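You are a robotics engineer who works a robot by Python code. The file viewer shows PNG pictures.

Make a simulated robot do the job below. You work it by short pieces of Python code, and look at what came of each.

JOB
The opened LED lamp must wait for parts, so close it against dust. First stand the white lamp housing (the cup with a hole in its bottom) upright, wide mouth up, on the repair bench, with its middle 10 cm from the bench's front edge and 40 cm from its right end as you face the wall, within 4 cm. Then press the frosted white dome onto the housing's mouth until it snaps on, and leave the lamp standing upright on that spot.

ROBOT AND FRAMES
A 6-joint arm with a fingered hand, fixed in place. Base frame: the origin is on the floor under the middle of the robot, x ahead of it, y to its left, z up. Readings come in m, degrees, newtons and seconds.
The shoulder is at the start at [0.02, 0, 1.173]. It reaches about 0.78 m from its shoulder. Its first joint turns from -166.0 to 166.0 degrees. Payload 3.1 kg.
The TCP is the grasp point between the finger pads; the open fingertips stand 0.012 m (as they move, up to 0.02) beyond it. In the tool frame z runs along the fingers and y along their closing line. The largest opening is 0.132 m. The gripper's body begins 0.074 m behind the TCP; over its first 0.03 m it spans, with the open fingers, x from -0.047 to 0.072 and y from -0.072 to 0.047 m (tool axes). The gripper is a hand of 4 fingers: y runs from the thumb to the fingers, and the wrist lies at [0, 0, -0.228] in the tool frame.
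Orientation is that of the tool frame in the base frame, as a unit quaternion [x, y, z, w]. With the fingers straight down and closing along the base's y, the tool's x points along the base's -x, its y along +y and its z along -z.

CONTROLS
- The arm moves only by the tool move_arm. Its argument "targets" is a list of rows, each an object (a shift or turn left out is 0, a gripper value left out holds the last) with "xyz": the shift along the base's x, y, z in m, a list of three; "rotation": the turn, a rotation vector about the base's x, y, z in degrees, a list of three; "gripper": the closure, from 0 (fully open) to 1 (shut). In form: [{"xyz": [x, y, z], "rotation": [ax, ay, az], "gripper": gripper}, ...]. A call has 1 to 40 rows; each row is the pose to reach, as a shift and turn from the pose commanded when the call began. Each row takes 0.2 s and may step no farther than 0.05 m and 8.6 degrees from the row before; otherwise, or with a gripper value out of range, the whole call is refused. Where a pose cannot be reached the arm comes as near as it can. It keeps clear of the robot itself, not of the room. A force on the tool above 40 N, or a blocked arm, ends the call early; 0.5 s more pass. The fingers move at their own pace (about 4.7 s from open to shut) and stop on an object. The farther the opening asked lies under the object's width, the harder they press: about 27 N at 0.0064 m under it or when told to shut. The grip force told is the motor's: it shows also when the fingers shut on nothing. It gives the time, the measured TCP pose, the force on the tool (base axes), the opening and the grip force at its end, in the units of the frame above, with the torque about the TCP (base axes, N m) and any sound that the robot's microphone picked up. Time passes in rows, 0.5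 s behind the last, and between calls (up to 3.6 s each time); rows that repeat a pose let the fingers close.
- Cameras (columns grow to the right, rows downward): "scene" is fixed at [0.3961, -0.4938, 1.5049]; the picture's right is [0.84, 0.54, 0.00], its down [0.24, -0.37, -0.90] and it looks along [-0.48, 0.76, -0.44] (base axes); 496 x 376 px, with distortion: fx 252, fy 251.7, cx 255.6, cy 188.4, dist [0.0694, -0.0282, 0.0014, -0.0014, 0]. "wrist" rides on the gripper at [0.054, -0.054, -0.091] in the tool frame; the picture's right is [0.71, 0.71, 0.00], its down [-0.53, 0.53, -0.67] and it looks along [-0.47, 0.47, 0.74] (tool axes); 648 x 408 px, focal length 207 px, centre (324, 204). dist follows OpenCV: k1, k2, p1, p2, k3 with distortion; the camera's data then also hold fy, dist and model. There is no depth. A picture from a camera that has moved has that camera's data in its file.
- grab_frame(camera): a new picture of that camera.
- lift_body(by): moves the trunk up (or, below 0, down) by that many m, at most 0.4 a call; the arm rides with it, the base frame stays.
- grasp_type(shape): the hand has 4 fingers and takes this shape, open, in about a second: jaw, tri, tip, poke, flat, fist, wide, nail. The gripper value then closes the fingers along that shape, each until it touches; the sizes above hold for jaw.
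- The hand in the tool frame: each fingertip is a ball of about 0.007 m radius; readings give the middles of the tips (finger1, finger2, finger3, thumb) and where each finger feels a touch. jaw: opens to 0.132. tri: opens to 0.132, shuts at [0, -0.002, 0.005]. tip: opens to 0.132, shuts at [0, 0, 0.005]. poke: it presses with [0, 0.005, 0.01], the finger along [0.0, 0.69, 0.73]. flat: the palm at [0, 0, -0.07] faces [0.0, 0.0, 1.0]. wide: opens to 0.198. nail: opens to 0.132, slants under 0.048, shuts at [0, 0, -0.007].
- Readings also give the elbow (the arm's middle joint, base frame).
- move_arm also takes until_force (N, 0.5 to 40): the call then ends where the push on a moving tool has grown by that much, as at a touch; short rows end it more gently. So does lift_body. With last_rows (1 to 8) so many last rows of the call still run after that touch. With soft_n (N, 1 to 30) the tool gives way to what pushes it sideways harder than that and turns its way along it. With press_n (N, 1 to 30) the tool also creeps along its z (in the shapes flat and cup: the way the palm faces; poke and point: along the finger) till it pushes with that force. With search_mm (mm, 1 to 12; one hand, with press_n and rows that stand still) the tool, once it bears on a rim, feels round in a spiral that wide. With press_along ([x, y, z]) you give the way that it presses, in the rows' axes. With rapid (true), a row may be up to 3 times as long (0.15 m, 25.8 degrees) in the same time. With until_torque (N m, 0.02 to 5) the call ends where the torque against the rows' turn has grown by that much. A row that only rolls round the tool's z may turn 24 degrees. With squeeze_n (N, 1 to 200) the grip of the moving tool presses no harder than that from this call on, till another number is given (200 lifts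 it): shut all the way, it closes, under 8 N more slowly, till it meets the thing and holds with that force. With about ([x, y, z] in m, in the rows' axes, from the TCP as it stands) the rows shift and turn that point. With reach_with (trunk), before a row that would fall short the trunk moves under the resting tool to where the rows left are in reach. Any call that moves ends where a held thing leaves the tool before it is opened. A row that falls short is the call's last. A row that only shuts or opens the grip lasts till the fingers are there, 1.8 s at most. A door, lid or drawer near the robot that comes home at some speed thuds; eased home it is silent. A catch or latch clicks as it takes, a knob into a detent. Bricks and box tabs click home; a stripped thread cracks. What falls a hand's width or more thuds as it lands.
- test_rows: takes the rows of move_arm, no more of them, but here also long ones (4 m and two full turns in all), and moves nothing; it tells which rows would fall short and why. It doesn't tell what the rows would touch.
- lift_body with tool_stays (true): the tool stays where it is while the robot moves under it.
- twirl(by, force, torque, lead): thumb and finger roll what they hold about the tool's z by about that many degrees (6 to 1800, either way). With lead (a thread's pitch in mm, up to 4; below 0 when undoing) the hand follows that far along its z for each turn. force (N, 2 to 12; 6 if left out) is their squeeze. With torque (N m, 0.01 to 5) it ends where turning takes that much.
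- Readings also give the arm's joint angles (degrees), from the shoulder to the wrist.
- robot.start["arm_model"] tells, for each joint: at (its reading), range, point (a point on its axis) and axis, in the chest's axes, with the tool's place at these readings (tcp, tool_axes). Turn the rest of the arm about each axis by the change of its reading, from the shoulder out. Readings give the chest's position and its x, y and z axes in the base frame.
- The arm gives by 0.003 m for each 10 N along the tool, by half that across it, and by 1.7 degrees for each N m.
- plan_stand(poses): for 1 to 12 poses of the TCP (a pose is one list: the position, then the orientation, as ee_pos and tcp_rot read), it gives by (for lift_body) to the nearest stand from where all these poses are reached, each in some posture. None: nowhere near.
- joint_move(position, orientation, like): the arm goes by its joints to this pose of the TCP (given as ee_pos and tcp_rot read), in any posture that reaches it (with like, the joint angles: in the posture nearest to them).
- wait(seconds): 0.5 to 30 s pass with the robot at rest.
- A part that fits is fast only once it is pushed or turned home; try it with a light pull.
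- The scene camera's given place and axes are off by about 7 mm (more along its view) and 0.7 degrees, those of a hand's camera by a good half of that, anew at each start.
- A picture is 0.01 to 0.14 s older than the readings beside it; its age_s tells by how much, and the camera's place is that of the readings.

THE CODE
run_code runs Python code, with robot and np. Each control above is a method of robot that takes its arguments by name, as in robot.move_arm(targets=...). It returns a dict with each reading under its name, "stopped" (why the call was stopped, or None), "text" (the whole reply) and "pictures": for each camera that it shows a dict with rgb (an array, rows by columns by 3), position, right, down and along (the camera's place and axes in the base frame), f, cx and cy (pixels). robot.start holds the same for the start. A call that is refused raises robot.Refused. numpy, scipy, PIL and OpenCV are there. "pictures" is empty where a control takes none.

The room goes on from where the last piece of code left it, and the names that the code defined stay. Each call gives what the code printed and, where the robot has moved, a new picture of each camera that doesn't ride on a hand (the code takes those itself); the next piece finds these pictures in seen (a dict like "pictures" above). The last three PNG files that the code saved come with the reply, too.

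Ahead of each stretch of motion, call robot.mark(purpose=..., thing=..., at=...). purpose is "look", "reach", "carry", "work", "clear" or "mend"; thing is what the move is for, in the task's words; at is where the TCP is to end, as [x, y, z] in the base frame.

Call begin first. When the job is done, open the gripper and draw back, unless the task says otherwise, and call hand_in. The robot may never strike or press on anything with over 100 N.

Request:
begin()

```text
The code runs in /workdir/runs/start0.
time: 0.0
ee_pos: [0.3795, 0.2228, 1.0326]
tcp_rot: [0.0, 1.0, -0.001, -0.001]
ft_force: [0.6, -0.6, -0.3]
wrist_torque: [-0.04, 0.02, 0.0]
opening: 0.1319
finger_force: 0.0
shape: jaw
fingertips: [[0.0724, 0.0008, 0.0048], [-0.0006, 0.0729, 0.0054], [-0.072, 0.0002, 0.0047], [-0.0009, -0.0727, 0.0056]]
joint angles: [-31.7, 33.2, 0.0, 90.6, 0.0, 56.2, -58.3]
elbow: [0.1728, 0.0945, 1.3814]
trunk travel left (down, up): [-0.298, 0.088]
chest position: [0.0007, 0.0006, 1.1716]
chest axes: [[1.0, 0.0, -0.0011], [0.0, 1.0, -0.0014], [0.0011, 0.0014, 1.0]]
at 0 s; pictures: scene
```

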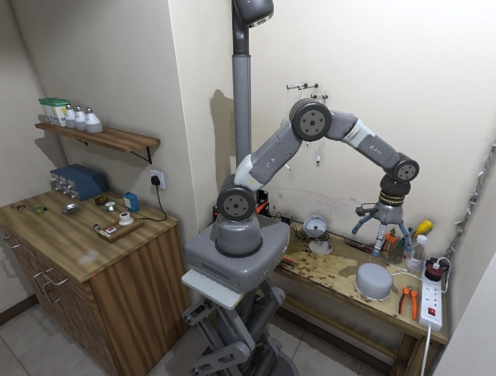

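```python
from PIL import Image
import cv2
print({k:v for k,v in robot.start.items() if k not in ('pictures',)})
s=robot.grab_frame(camera='scene'); w=robot.grab_frame(camera='wrist')
print(s.keys())
S=s['pictures']['scene']; W=w['pictures']['wrist']
for P in (S,W): print({k:v for k,v in P.items() if k!='rgb'})
Image.fromarray(S['rgb']).resize((1488,1128),Image.LANCZOS).save('s.png')
Image.fromarray(W['rgb']).resize((1296,816),Image.LANCZOS).save('w.png')
Image.fromarray(S['rgb']).crop((260,170,470,350)).resize((1260,1080),Image.LANCZOS).save('s2.png')
```

```text
{'stopped': None, 'text': 'time: 0.0\nee_pos: [0.3795, 0.2228, 1.0326]\ntcp_rot: [0.0, 1.0, -0.001, -0.001]\nft_force: [0.6, -0.6, -0.3]\nwrist_torque: [-0.04, 0.02, 0.0]\nopening: 0.1319\nfinger_force: 0.0\nshape: jaw\nfingertips: [[0.0724, 0.0008, 0.0048], [-0.0006, 0.0729, 0.0054], [-0.072, 0.0002, 0.0047], [-0.0009, -0.0727, 0.0056]]\njoint angles: [-31.7, 33.2, 0.0, 90.6, 0.0, 56.2, -58.3]\nelbow: [0.1728, 0.0945, 1.3814]\ntrunk travel left (down, up): [-0.298, 0.088]\nchest position: [0.0007, 0.0006, 1.1716]\nchest axes: [[1.0, 0.0, -0.0011], [0.0, 1.0, -0.0014], [0.0011, 0.0014, 1.0]]', 'time': 0.0, 'ee_pos': [0.3795, 0.2228, 1.0326], 'tcp_rot': [0.0, 1.0, -0.001, -0.001], 'ft_force': [0.6, -0.6, -0.3], 'wrist_torque': [-0.04, 0.02, 0.0], 'opening': 0.1319, 'finger_force': 0.0, 'shape': 'jaw', 'fingertips': [[0.0724, 0.0008, 0.0048], [-0.0006, 0.0729, 0.0054], [-0.072, 0.0002, 0.0047], [-0.0009, -0.0727, 0.0056]], 'joint angles': [-31.7, 33.2, 0.0, 90.6, 0.0, 56.2, -58.3], 'elbow': [0.1728, 0.0945, 1.3814], 'trunk travel left (down, up)': [-0.298, 0.088], 'chest position': [0.0007, 0.0006, 1.1716], 'chest axes': [[1.0, 0.0, -0.0011], [0.0, 1.0, -0.0014], [0.0011, 0.0014, 1.0]], 'arm_model': {'at': [-31.7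, 33.16, 0.0, 90.6, 0.02, 56.23, -58.32], 'range': [[-164.0, 164.0], [-84.0, 118.0], [0.0, 0.0], [2.0, 147.0], [-164.0, 164.0], [-115.0, 115.0], [-172.0, 172.0]], 'point': [[0.0189, -0.0014, -0.1504], [0.0188, -0.0016, 0.0007], [0.057, 0.022, 0.0698], [0.1703, 0.0918, 0.2126], [0.2474, 0.1395, 0.1926], [0.3775, 0.2199, 0.0907], [0.3776, 0.22, 0.0207]], 'axis': [[0.0011, 0.0014, -1.0], [-0.5254, 0.8508, 0.0006], [0.0, 0.0, 0.0], [-0.5254, 0.8508, 0.0006], [0.708, 0.4376, -0.5543], [-0.5253, 0.8509, 0.0008], [0.0011, 0.0017, -1.0]], 'slides': [False, False, False, False, False, False, False], 'tcp': [0.3778, 0.2203, -0.1372], 'tool_axes': [[-1.0, -0.0001, -0.0011], [-0.0001, 1.0, 0.0017], [0.0011, 0.0017, -1.0]]}}
dict_keys(['stopped', 'text', 'taken', 'pictures'])
{'position': array([ 0.3961, -0.4938,  1.5049]), 'right': array([0.8429, 0.5381, 0.    ]), 'down': array([ 0.2385, -0.3735, -0.8965]), 'along': array([-0.4824,  0.7556, -0.4431]), 'f': 252.0, 'cx': 255.6, 'cy': 188.4, 'fy': 251.7, 'dist': array([ 0.0694, -0.0282,  0.0014, -0.0014,  0.    ]), 'model': 'radial', 'age_s': 0.055}
{'position': array([0.3262, 0.1687, 1.1232]), 'right': array([-0.7076,  0.7066, -0.0009]), 'down': array([0.5247, 0.5263, 0.6691]), 'along': array([ 0.4733,  0.4729, -0.7432]), 'f': 207.0, 'cx': 324.0, 'cy': 204.0, 'age_s': 0.021}
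at 0 s; pictures: s.png, w.png, s2.png
```

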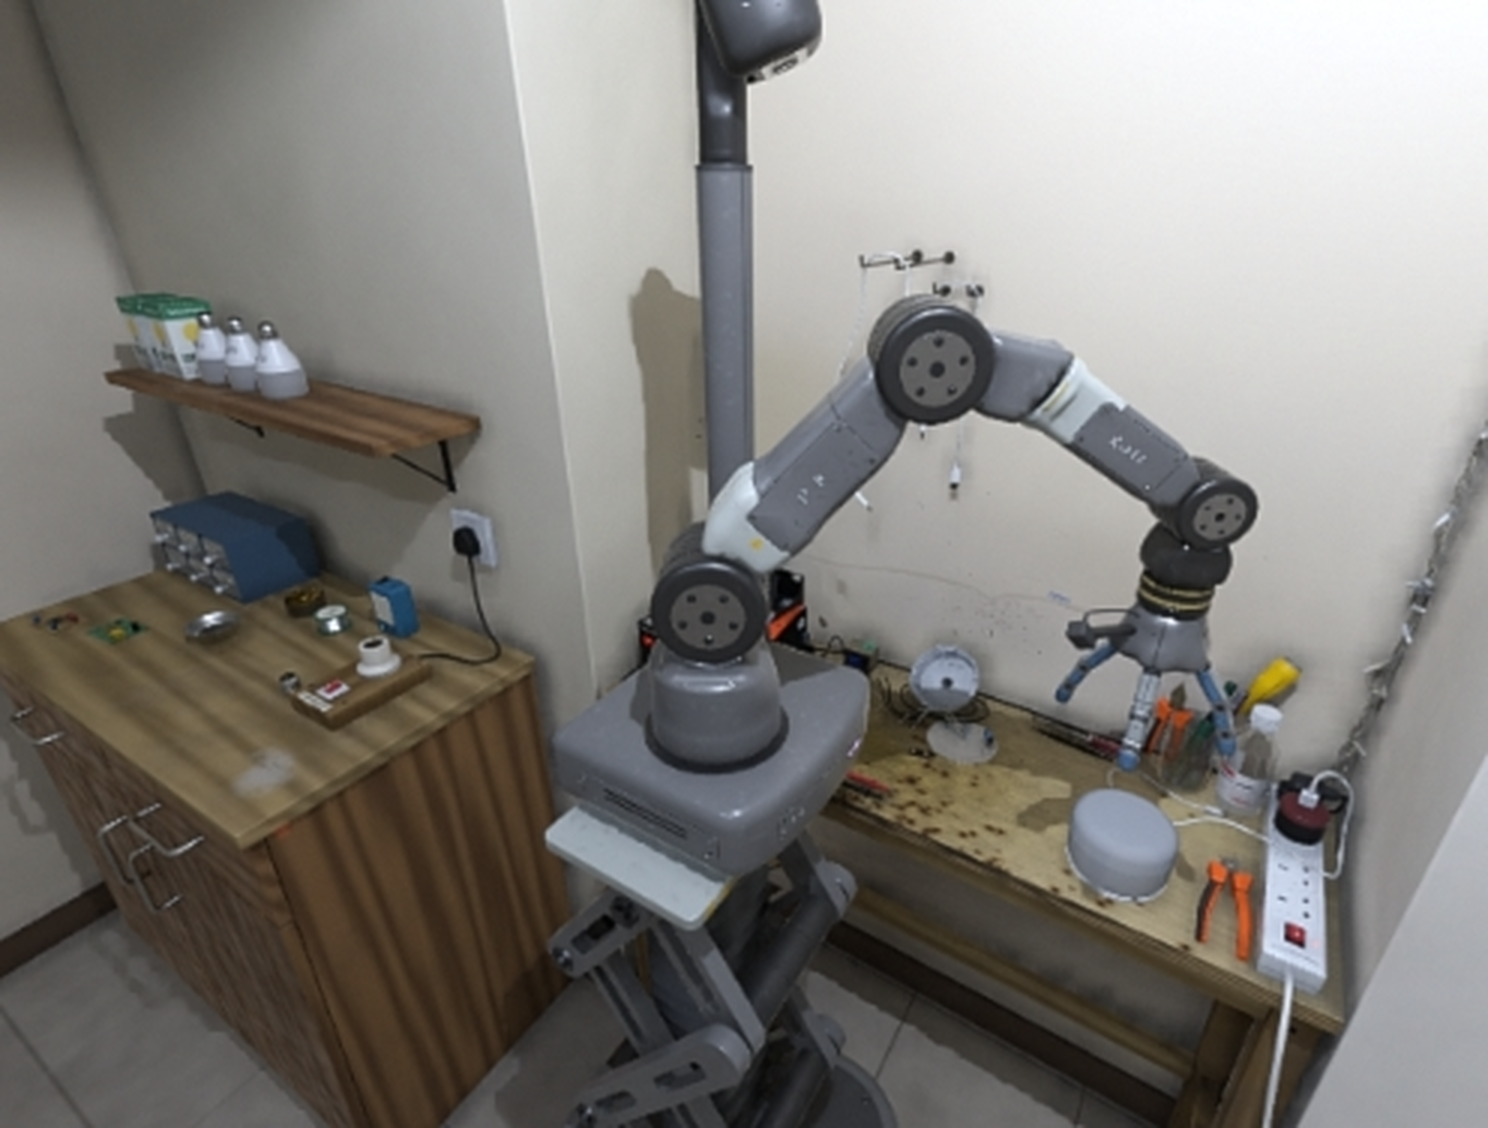

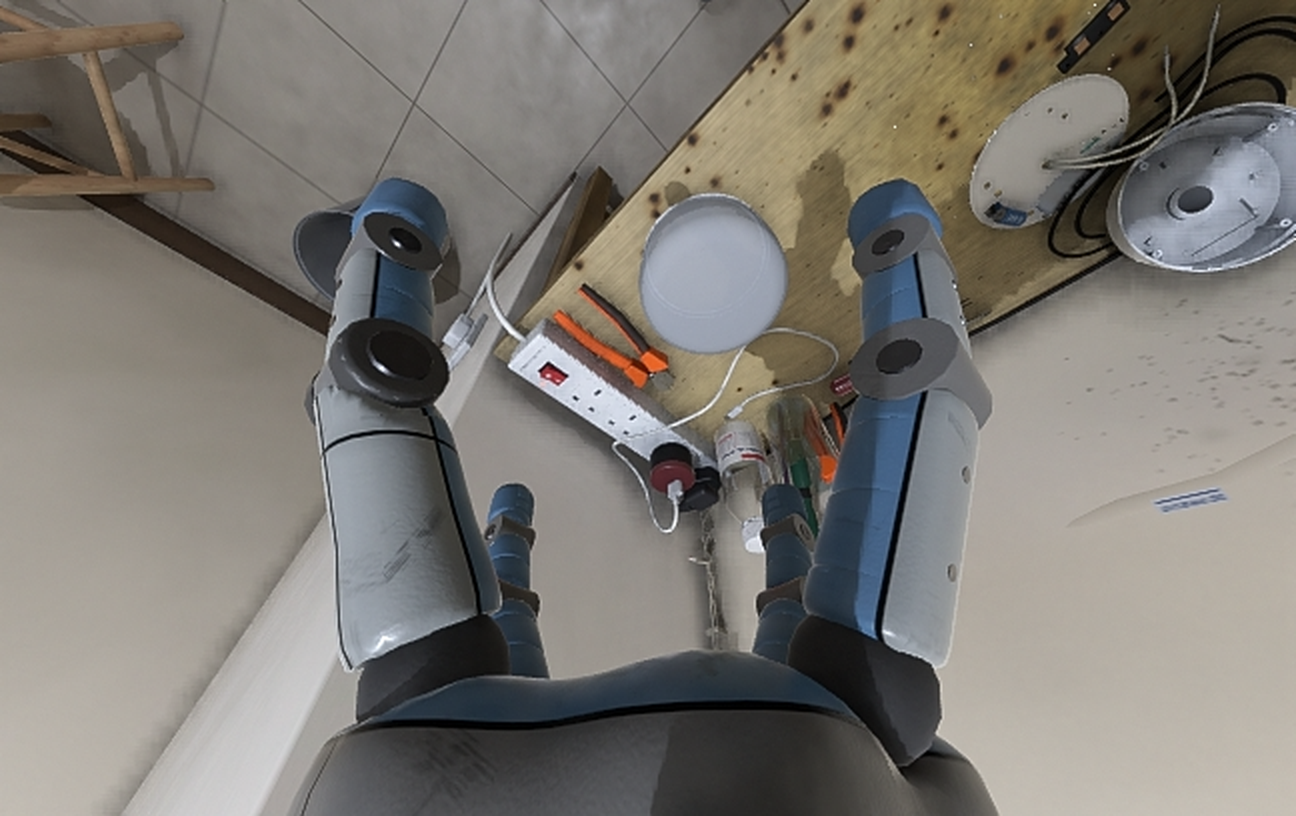

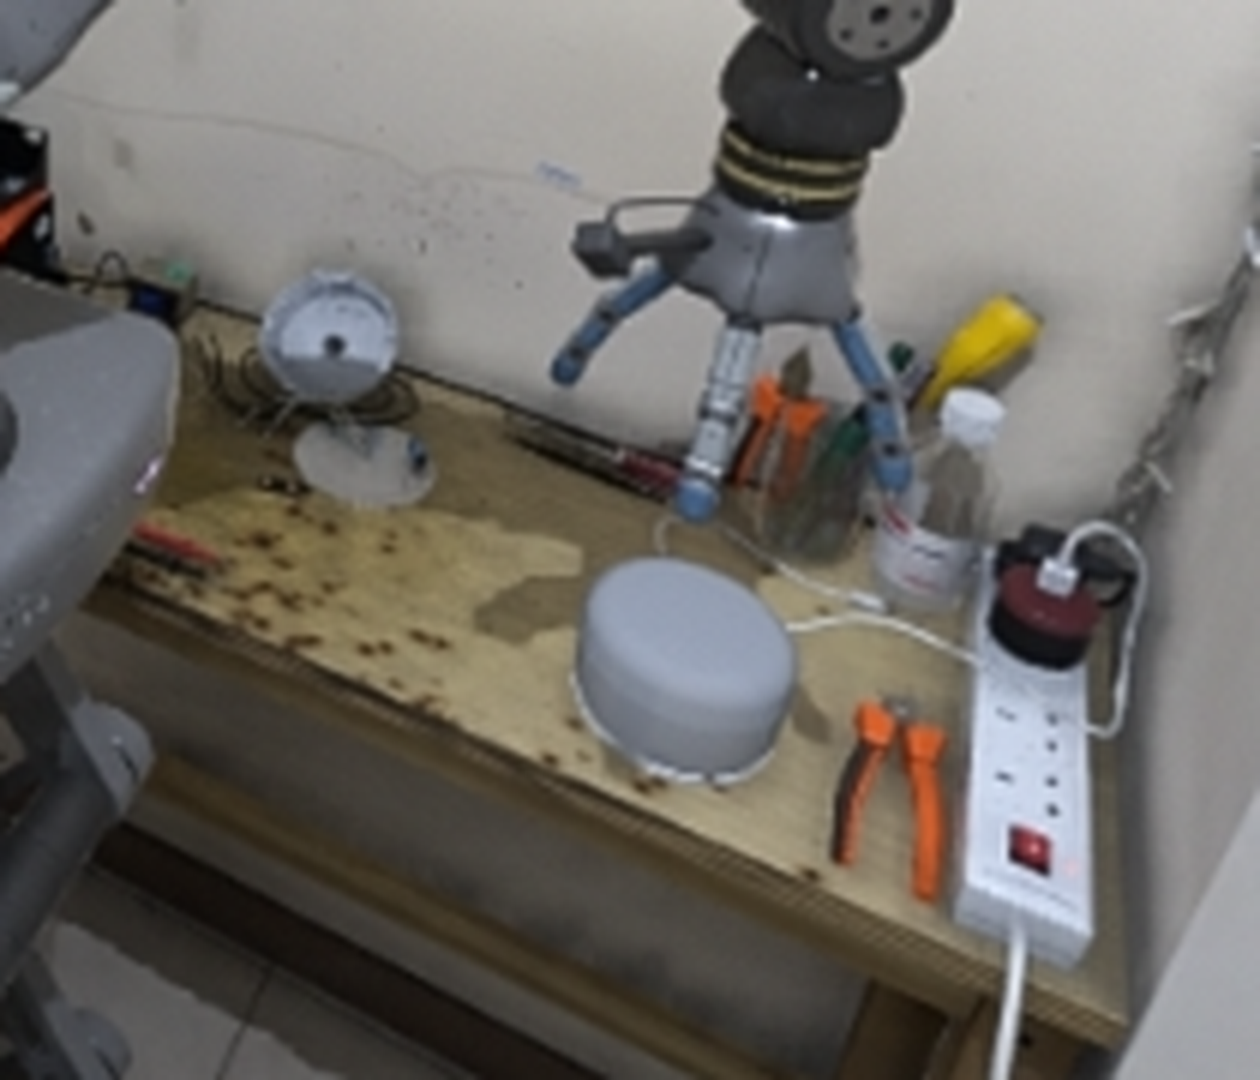

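```python
from PIL import ImageDraw
def crop(P,box,k,name,step=10,pts=None):
    im=Image.fromarray(P['rgb']).crop(box).resize(((box[2]-box[0])*k,(box[3]-box[1])*k),Image.BICUBIC)
    d=ImageDraw.Draw(im)
    for u in range((box[0]//step+1)*step,box[2],step):
        x=(u-box[0]+0.5)*k; d.line([x,0,x,8],fill=(255,0,0)); d.text((x+2,8),str(u),fill=(255,0,0))
    for v in range((box[1]//step+1)*step,box[3],step):
        y=(v-box[1]+0.5)*k; d.line([0,y,8,y],fill=(255,0,0)); d.text((10,y-5),str(v),fill=(255,0,0))
    if pts is not None:
        for grp,col in pts:
            for u,v in grp:
                x=(u-box[0]+0.5)*k; y=(v-box[1]+0.5)*k
                d.ellipse([x-1.2,y-1.2,x+1.2,y+1.2],fill=col)
    im.save(name)
def avg(cam,n=8):
    L=[robot.grab_frame(camera=cam)['pictures'][cam] for i in range(n)]
    P=dict(L[-1]); P['rgb']=np.clip(np.mean([l['rgb'].astype(float) for l in L],0)+.5,0,255).astype(np.uint8); return P
def ray(P,u,v):
    if 'dist' in P:
        K=np.array([[P['f'],0,P['cx']],[0,P['fy'],P['cy']],[0,0,1]])
        x,y=cv2.undistortPoints(np.array([[[u,v]]],float),K,np.array(P['dist'],float))[0,0]
    else: x,y=(u-P['cx'])/P['f'],(v-P['cy'])/P['f']
    d=P['right']*x+P['down']*y+P['along']; return d/np.linalg.norm(d)
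def proj(P,X):
    X=np.atleast_2d(X)-P['position']
    C=np.stack([X@P['right'],X@P['down'],X@P['along']],1)
    if 'dist' in P:
        K=np.array([[P['f'],0,P['cx']],[0,P['fy'],P['cy']],[0,0,1]])
        return cv2.projectPoints(C,np.zeros(3),np.zeros(3),K,np.array(P['dist'],float))[0][:,0]
    return np.stack([C[:,0]/C[:,2]*P['f']+P['cx'],C[:,1]/C[:,2]*P['f']+P['cy']],1)
def onz(P,u,v,z):
    d=ray(P,u,v); return P['position']+d*(z-P['position'][2])/d[2]
def tri(*obs):
    A=np.zeros((3,3));b=np.zeros(3)
    for P,u,v in obs:
        d=ray(P,u,v);M=np.eye(3)-np.outer(d,d);A+=M;b+=M@P['position']
    X=np.linalg.solve(A,b)
    return X.round(4),[np.round(proj(P,X)[0]-[u,v],1) for P,u,v in obs]
S0=avg('scene');W0=avg('wrist')
crop(S0,(285,200,355,265),16,'a.png',5)
crop(W0,(470,0,648,150),7,'b.png')
crop(W0,(230,70,440,280),6,'c.png')
```

```text
at 0 s; pictures: a.png, b.png, c.png
```

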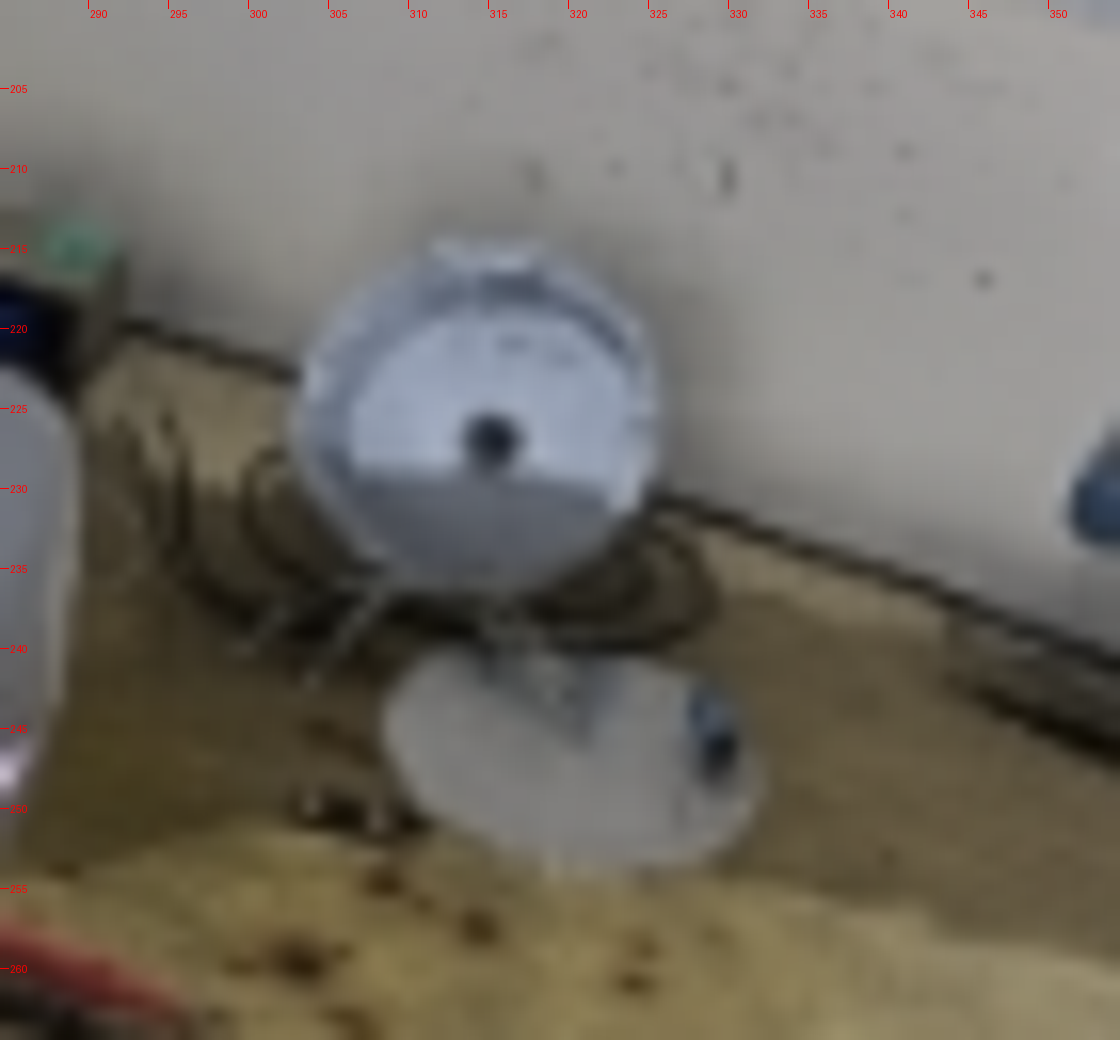

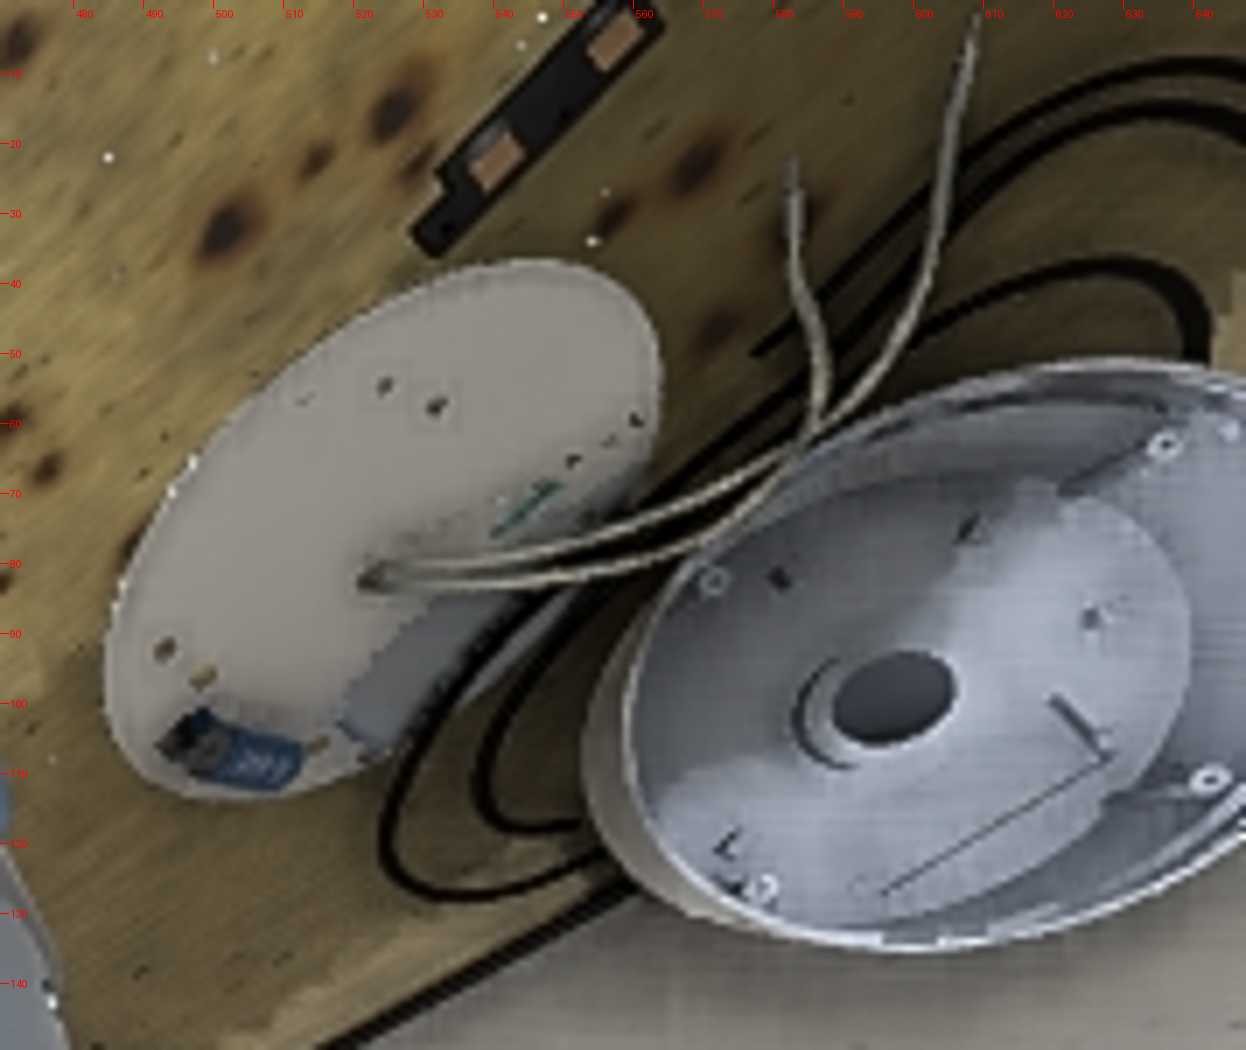

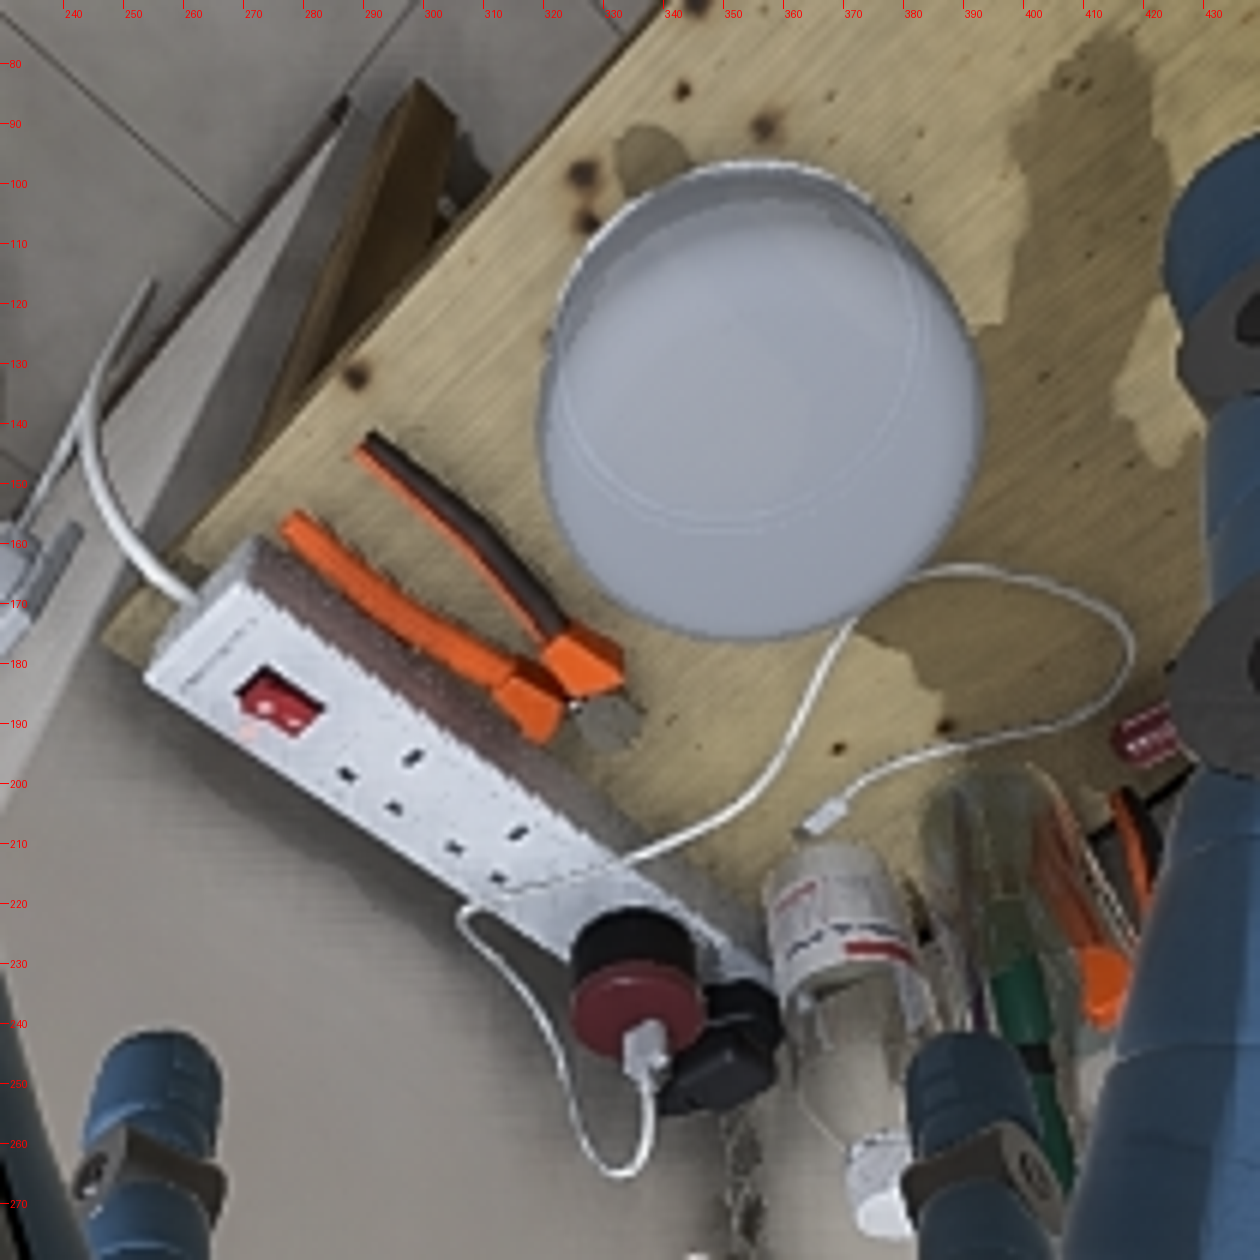

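```python
crop(S0,(345,250,460,350),11,'a.png',5)
crop(S0,(270,225,370,305),13,'b.png',5)
crop(W0,(310,0,560,130),6,'c.png')
```

```text
at 0 s; pictures: a.png, b.png, c.png
```

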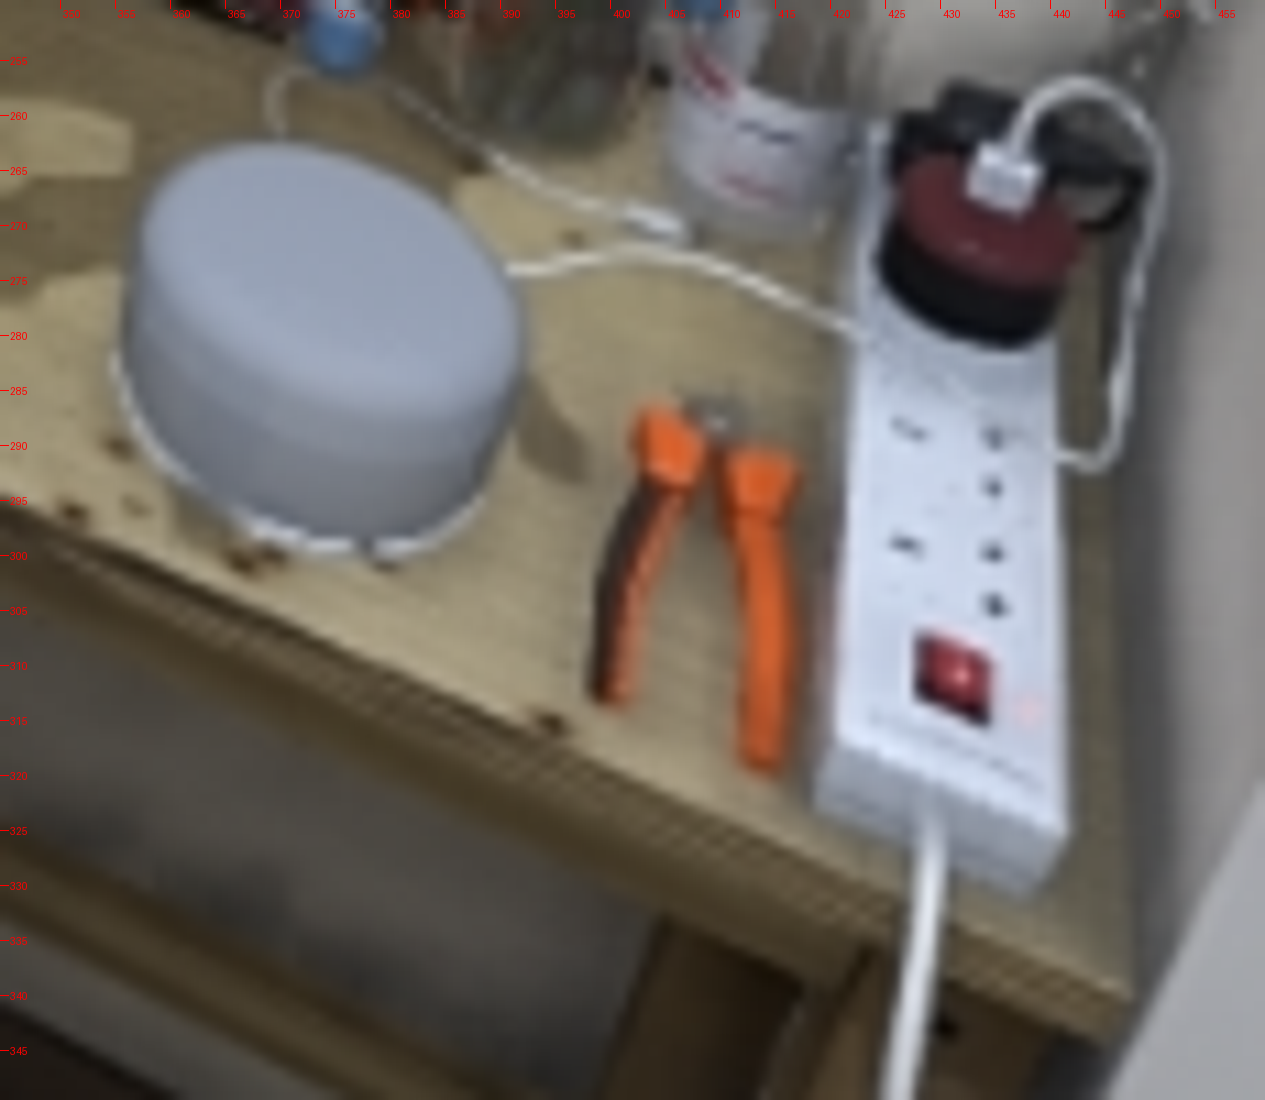

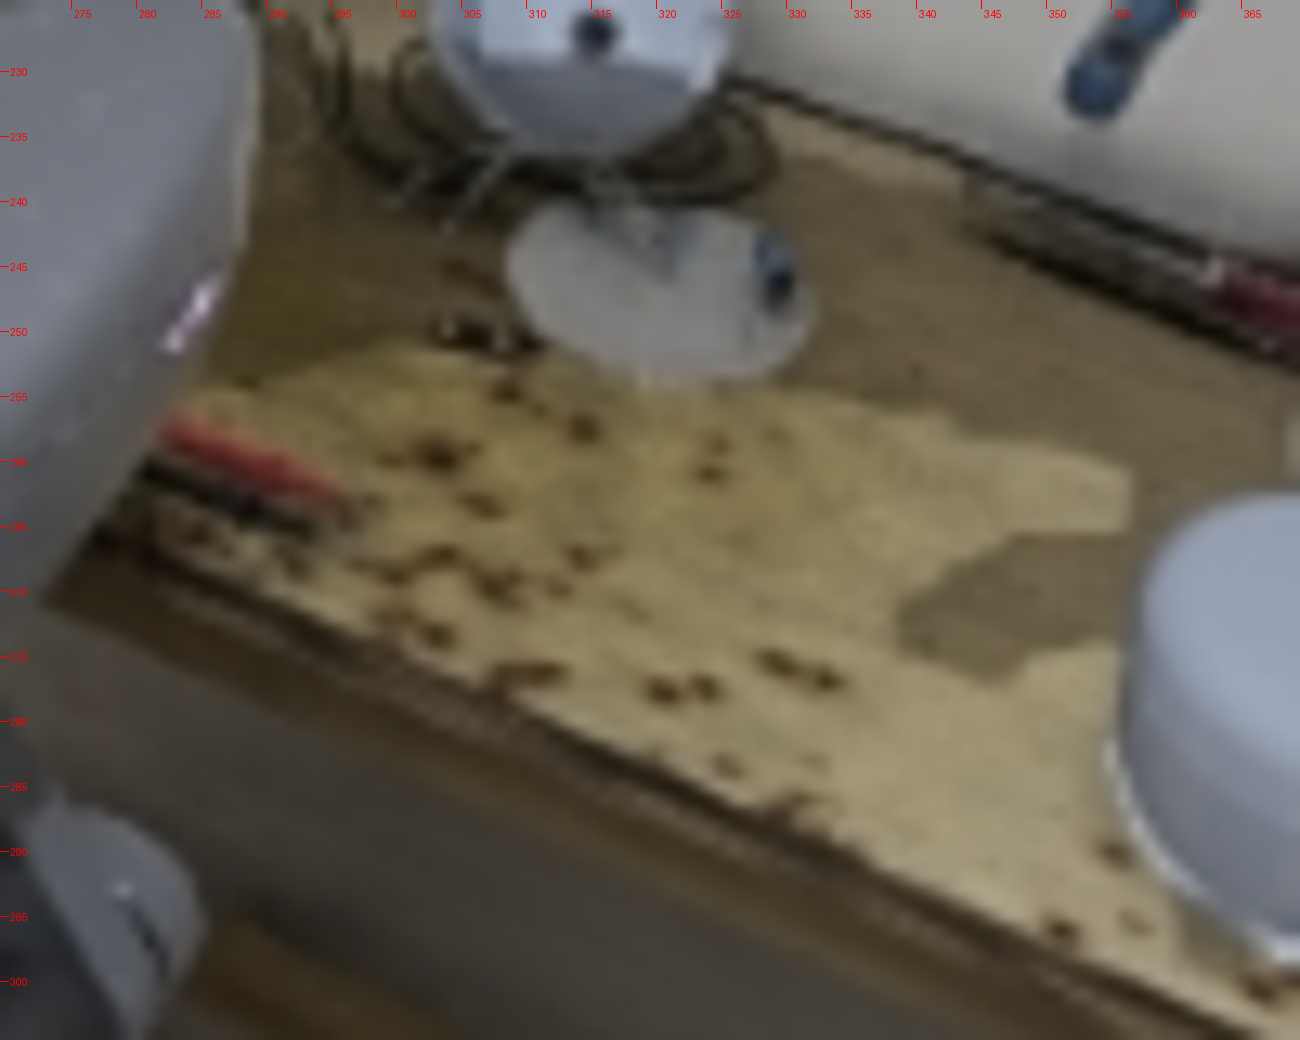

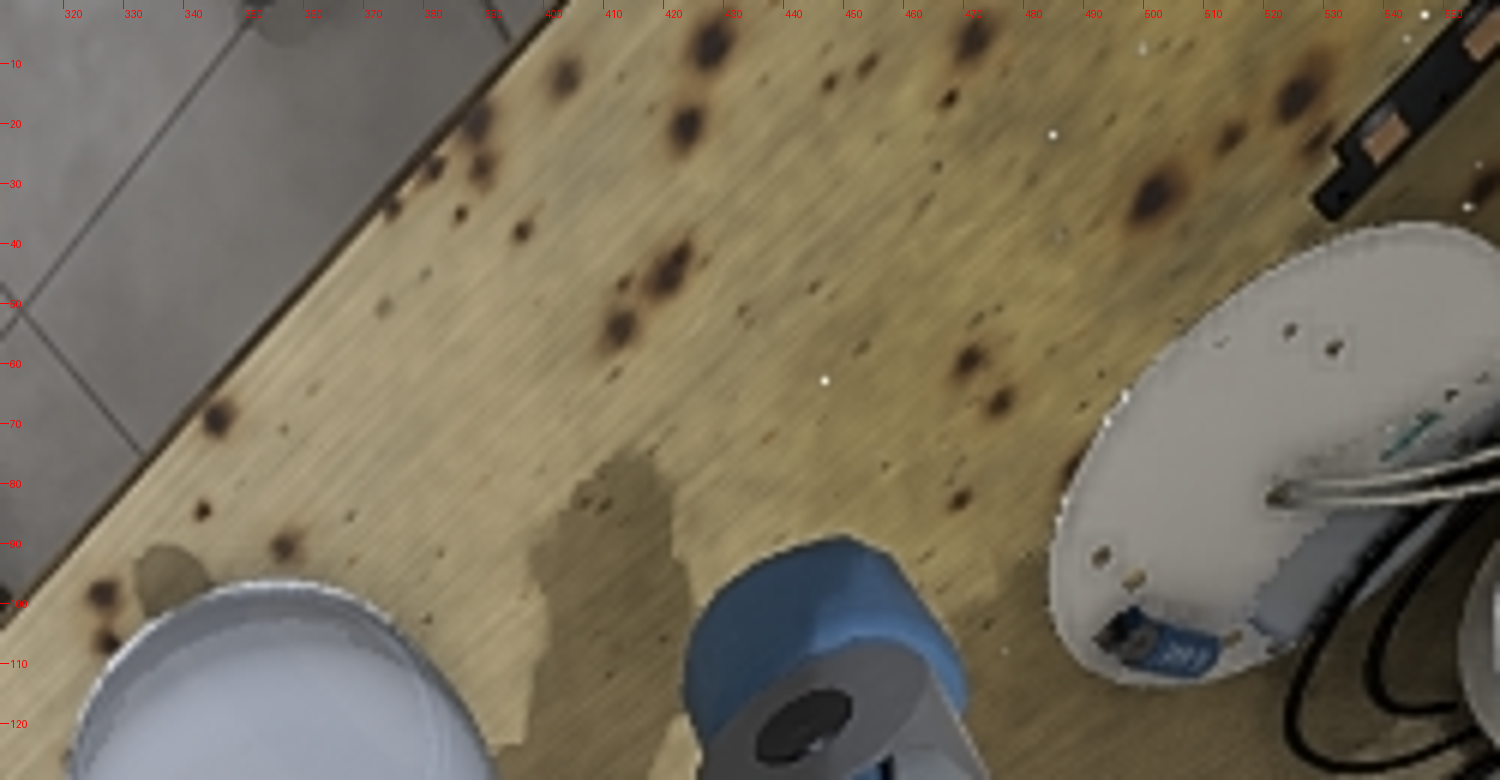

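```python
def px(box,k,x,y): return (box[0]+x/k-0.5, box[1]+y/k-0.5)
A=lambda x,y:px((345,250),11,x,y); B=lambda x,y:px((270,225),13,x,y); C=lambda x,y:px((310,0),6,x,y); D=lambda x,y:px((230,70),6,x,y); E=lambda x,y:px((470,0),7,x,y); F=lambda x,y:px((285,200),16,x,y)
pairs={'m1':(A(550,722),D(356,377)),'m2':(A(72,513),C(216,418)),'m3':(A(243,563),C(102,594)),'m4':(B(826,680),C(620,329)),'m5':(B(778,663),C(668,274)),
'm6':(B(704,688),C(687,126)),'m7':(B(664,692),C(711,46)),'m8':(B(585,428),C(1154,197)),'m9':(B(508,391),C(1298,97)),'m10':(B(711,473),C(969,361)),'m11':(B(580,557),C(973,42)),'m12':(A(573,238),D(839,748)),'m13':(B(729,766),C(565,78)),
'corner':(A(1134,995),D(99,638)),'hole':(F(492,440),E(894,697)),'switch':(A(955,677),D(279,701)),'strip':(A(1068,833),D(146,680)),'cap':(F(718,748),E(195,742))}
for k,(a,b) in pairs.items(): print(k,tri((S0,*a),(W0,*b)))
# fingertips
from scipy.spatial.transform import Rotation as Rot
R0=Rot.from_quat(robot.start['tcp_rot']);p0=np.array(robot.start['ee_pos'])
tips=R0.apply(robot.start['fingertips'])+p0
print(proj(S0,tips),proj(W0,tips))
crop(S0,(340,170,430,270),11,'a.png',5,[(proj(S0,tips),'red')])
crop(W0,(140,60,520,340),4,'b.png',20,[(proj(W0,tips),'red')])
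```

```text
m1 (array([0.4719, 0.2291, 0.7687]), [array([ 1.4, -0.1]), array([ 0.7, -2.3])])
m2 (array([0.3389, 0.2297, 0.7644]), [array([1.5, 0.4]), array([ 2.2, -3.4])])
m3 (array([0.3869, 0.2375, 0.7676]), [array([1.3, 0.2]), array([ 1.3, -2.5])])
m4 (array([0.259 , 0.2858, 0.7602]), [array([1.3, 0.7]), array([ 3.4, -3.1])])
m5 (array([0.2453, 0.2846, 0.7598]), [array([1.3, 0.8]), array([ 3.9, -3.4])])
m6 (array([0.2296, 0.2641, 0.7583]), [array([1.3, 0.9]), array([ 4.1, -3.6])])
m7 (array([0.2201, 0.2558, 0.7583]), [array([1.2, 0.9]), array([ 4.2, -3.7])])
m8 (array([0.159 , 0.3531, 0.755 ]), [array([0.9, 1. ]), array([ 5.1, -2.5])])
m9 (array([0.1302, 0.3583, 0.7526]), [array([0.8, 1. ]), array([ 5.7, -2.5])])
m10 (array([0.2012, 0.3538, 0.7573]), [array([1.1, 0.9]), array([ 4.3, -2.5])])
m11 (array([0.179 , 0.2962, 0.7558]), [array([1.1, 1. ]), array([ 5.1, -3.4])])
m12 (array([0.4536, 0.4333, 0.7795]), [array([ 0.8, -0.3]), array([ 0.3, -1.4])])
m13 (array([0.2454, 0.2375, 0.7606]), [array([1.3, 0.8]), array([ 3.6, -3.7])])
corner (array([0.6087, 0.2251, 0.7677]), [array([ 0.8, -0.3]), array([ 0.1, -1.1])])
hole (array([0.0882, 0.5396, 0.7748]), [array([0.3, 0.8]), array([4. , 0.2])])
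switch (array([0.5592, 0.2722, 0.805 ]), [array([ 0.8, -0.3]), array([ 0.2, -1.2])])
strip (array([0.5865, 0.2389, 0.7993]), [array([ 0.9, -0.3]), array([ 0.2, -1.3])])
cap (array([0.1943, 0.4457, 0.7659]), [array([1.4, 1.2]), array([ 5.9, -2.2])])
[[355.04728372 232.7013835 ]
 [384.59048852 229.15338998]
 [408.89485406 249.95132111]
 [376.52435059 255.27484245]] [[447.65339456  98.09242343]
 [392.13871031 244.57594638]
 [257.3386281  244.43010525]
 [203.39668146  96.94440497]]
at 0 s; pictures: a.png, b.png
```

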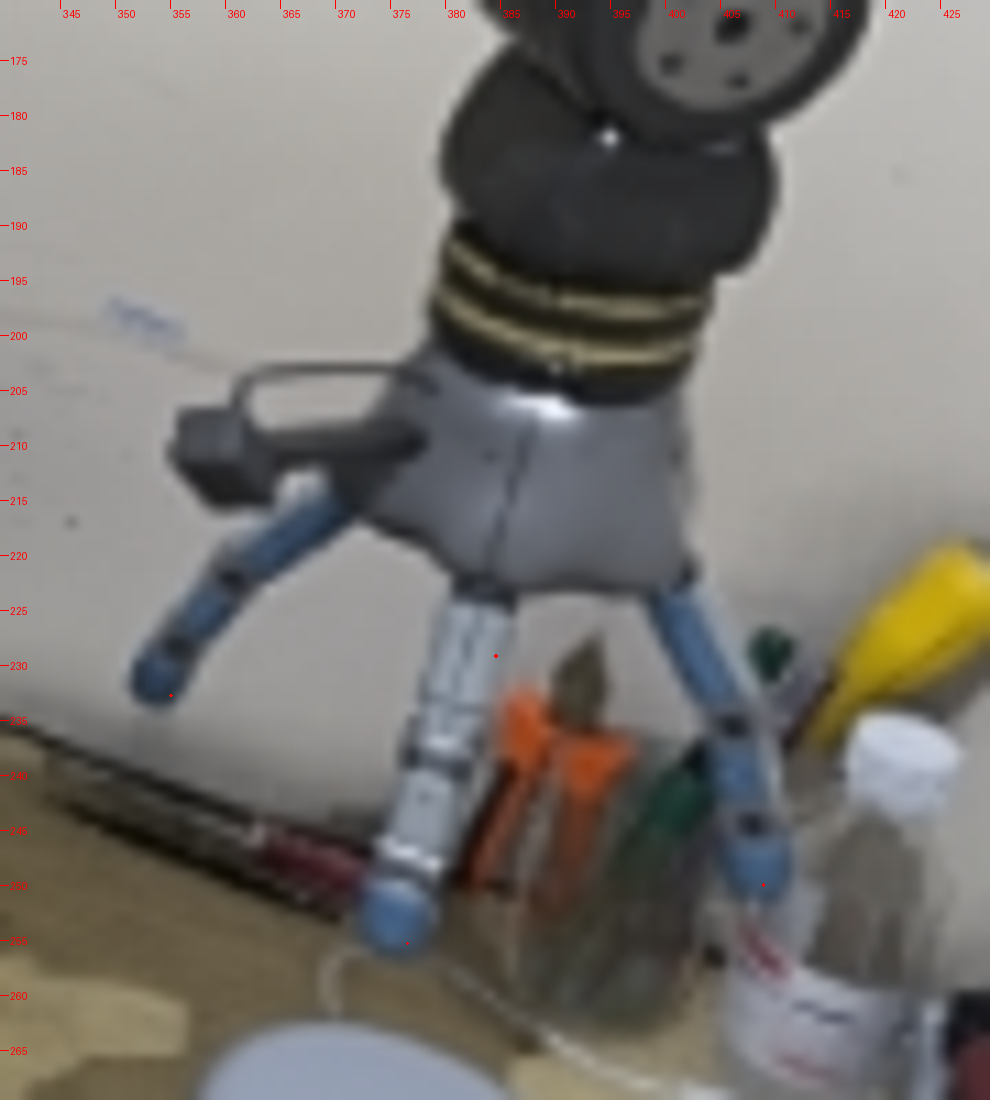

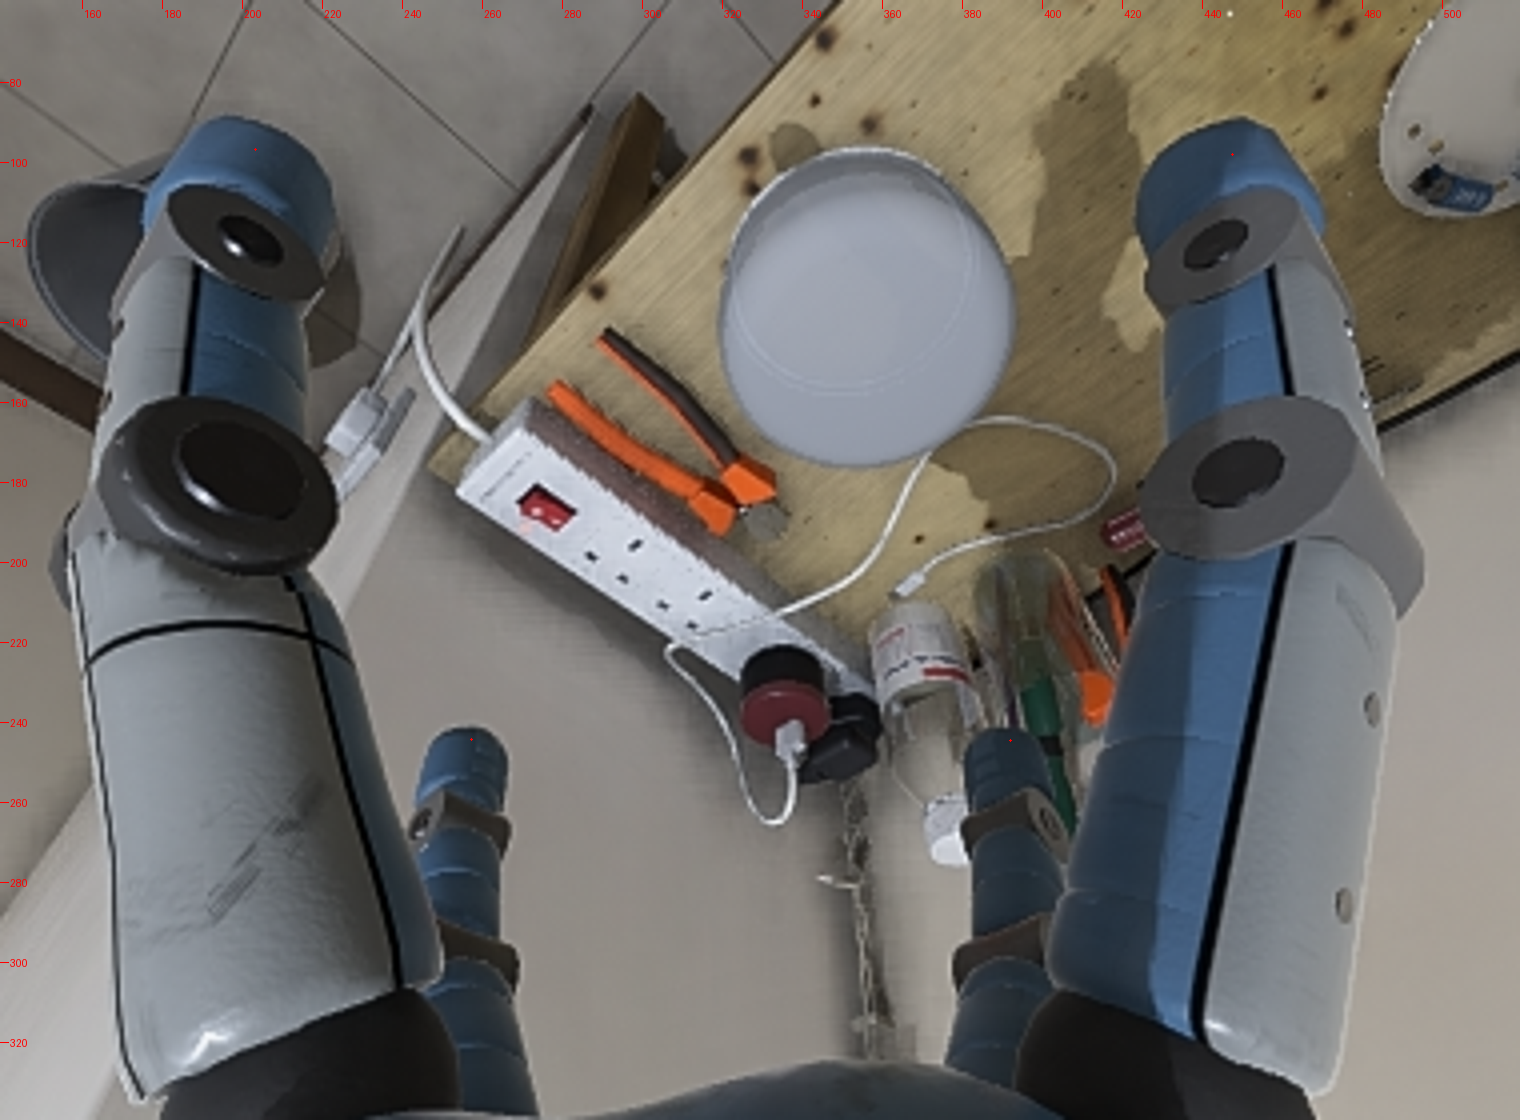

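```python
from scipy.optimize import least_squares
def corr(P,c):
    Q=dict(P); M=np.stack([P['right'],P['down'],P['along']],1)
    U,_,Vt=np.linalg.svd(M); M=U@Vt
    Q['position']=P['position']+M@c[:3]
    M2=M@Rot.from_rotvec(c[3:6]).as_matrix()
    Q['right'],Q['down'],Q['along']=M2.T
    return Q
names=list(pairs)
flat=[n for n in names if n[0]=='m' or n=='corner']
X0=np.array([tri((S0,*pairs[n][0]),(W0,*pairs[n][1]))[0] for n in names])
tipobs=np.array([[353.6,231.4],[408.3,248.8],[375.6,253.3]])
def res(p):
    cs,cw,h=p[:6],p[6:12],p[12];X=p[13:].reshape(-1,3)
    Sx,Wx=corr(S0,cs),corr(W0,cw)
    r=[cs[:3]/[.004,.004,.007],cs[3:]/np.radians(.45),cw[:3]/[.0025,.0025,.004],cw[3:]/np.radians(.27)]
    r.append(((proj(Sx,X)-[pairs[n][0] for n in names])/.3).ravel())
    r.append(((proj(Wx,X)-[pairs[n][1] for n in names])/.5).ravel())
    r.append(np.array([(X[i,2]-h)/.0003 for i,n in enumerate(names) if n in flat]))
    r.append(((proj(Sx,tips[[0,2,3]])-tipobs)/[.5,1.0]).ravel())
    return np.concatenate(r)
o=least_squares(res,np.r_[np.zeros(12),.76,X0.ravel()],x_scale=.01)
cov=np.linalg.inv(o.jac.T@o.jac)
print(o.cost,o.x[:13].round(4),np.sqrt(np.diag(cov))[:13].round(4))
for n,x in zip(names,o.x[13:].reshape(-1,3)):print(n,x.round(4))
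cs,cw,h=o.x[:6],o.x[6:12],o.x[12]
S0c,W0c=corr(S0,cs),corr(W0,cw)
def top(P,z,name,xr=(-.1,.7),yr=(.15,.65),k=1700):
    xs=np.arange(xr[0],xr[1],1/k);ys=np.arange(yr[1],yr[0],-1/k)
    G=np.stack([*np.meshgrid(xs,ys),np.full((len(ys),len(xs)),z)],-1).reshape(-1,3)
    uv=proj(P,G); uv[(G-P['position'])@P['along']<0.01]=-100
    uv=uv.reshape(len(ys),len(xs),2).astype(np.float32)
    im=Image.fromarray(cv2.remap(P['rgb'],uv[...,0],uv[...,1],cv2.INTER_CUBIC));d=ImageDraw.Draw(im,'RGBA')
    for x in np.arange(np.ceil(xr[0]*20)/20,xr[1],.05): d.line([(x-xr[0])*k,0,(x-xr[0])*k,im.size[1]],fill=(255,0,0,70)); d.text(((x-xr[0])*k+2,2),'%.2f'%x,fill='red')
    for y in np.arange(np.ceil(yr[0]*20)/20,yr[1],.05): d.line([0,(yr[1]-y)*k,im.size[0],(yr[1]-y)*k],fill=(255,0,0,70)); d.text((2,(yr[1]-y)*k-12),'%.2f'%y,fill='red')
    im.save(name)
top(S0c,h,'a.png');top(W0c,h,'b.png')
```

```text
7.408426524866752 [ 1.000e-04  1.300e-03  5.300e-03 -3.500e-03  5.900e-03  1.000e-03
  1.400e-03 -2.800e-03 -2.700e-03  2.400e-03  2.700e-03 -1.000e-03
  7.611e-01] [0.0032 0.0031 0.0052 0.0034 0.0038 0.0037 0.0022 0.0017 0.0029 0.0039
 0.0036 0.004  0.0042]
m1 [0.4735 0.2305 0.7611]
m2 [0.3389 0.2292 0.7611]
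m3 [0.3872 0.2383 0.7611]
m4 [0.2594 0.2832 0.7611]
m5 [0.2461 0.2817 0.7611]
m6 [0.2308 0.2606 0.7611]
m7 [0.2212 0.2524 0.7611]
m8 [0.1621 0.3459 0.7611]
m9 [0.135  0.3493 0.7611]
m10 [0.2029 0.3483 0.7611]
m11 [0.1816 0.2908 0.7611]
m12 [0.4579 0.4483 0.7611]
m13 [0.2457 0.2351 0.7611]
corner [0.6117 0.2259 0.7611]
hole [0.1025 0.5081 0.7981]
switch [0.5628 0.275  0.7966]
strip [0.5897 0.2404 0.7921]
cap [0.1982 0.4362 0.7721]
at 0 s; pictures: a.png, b.png
```

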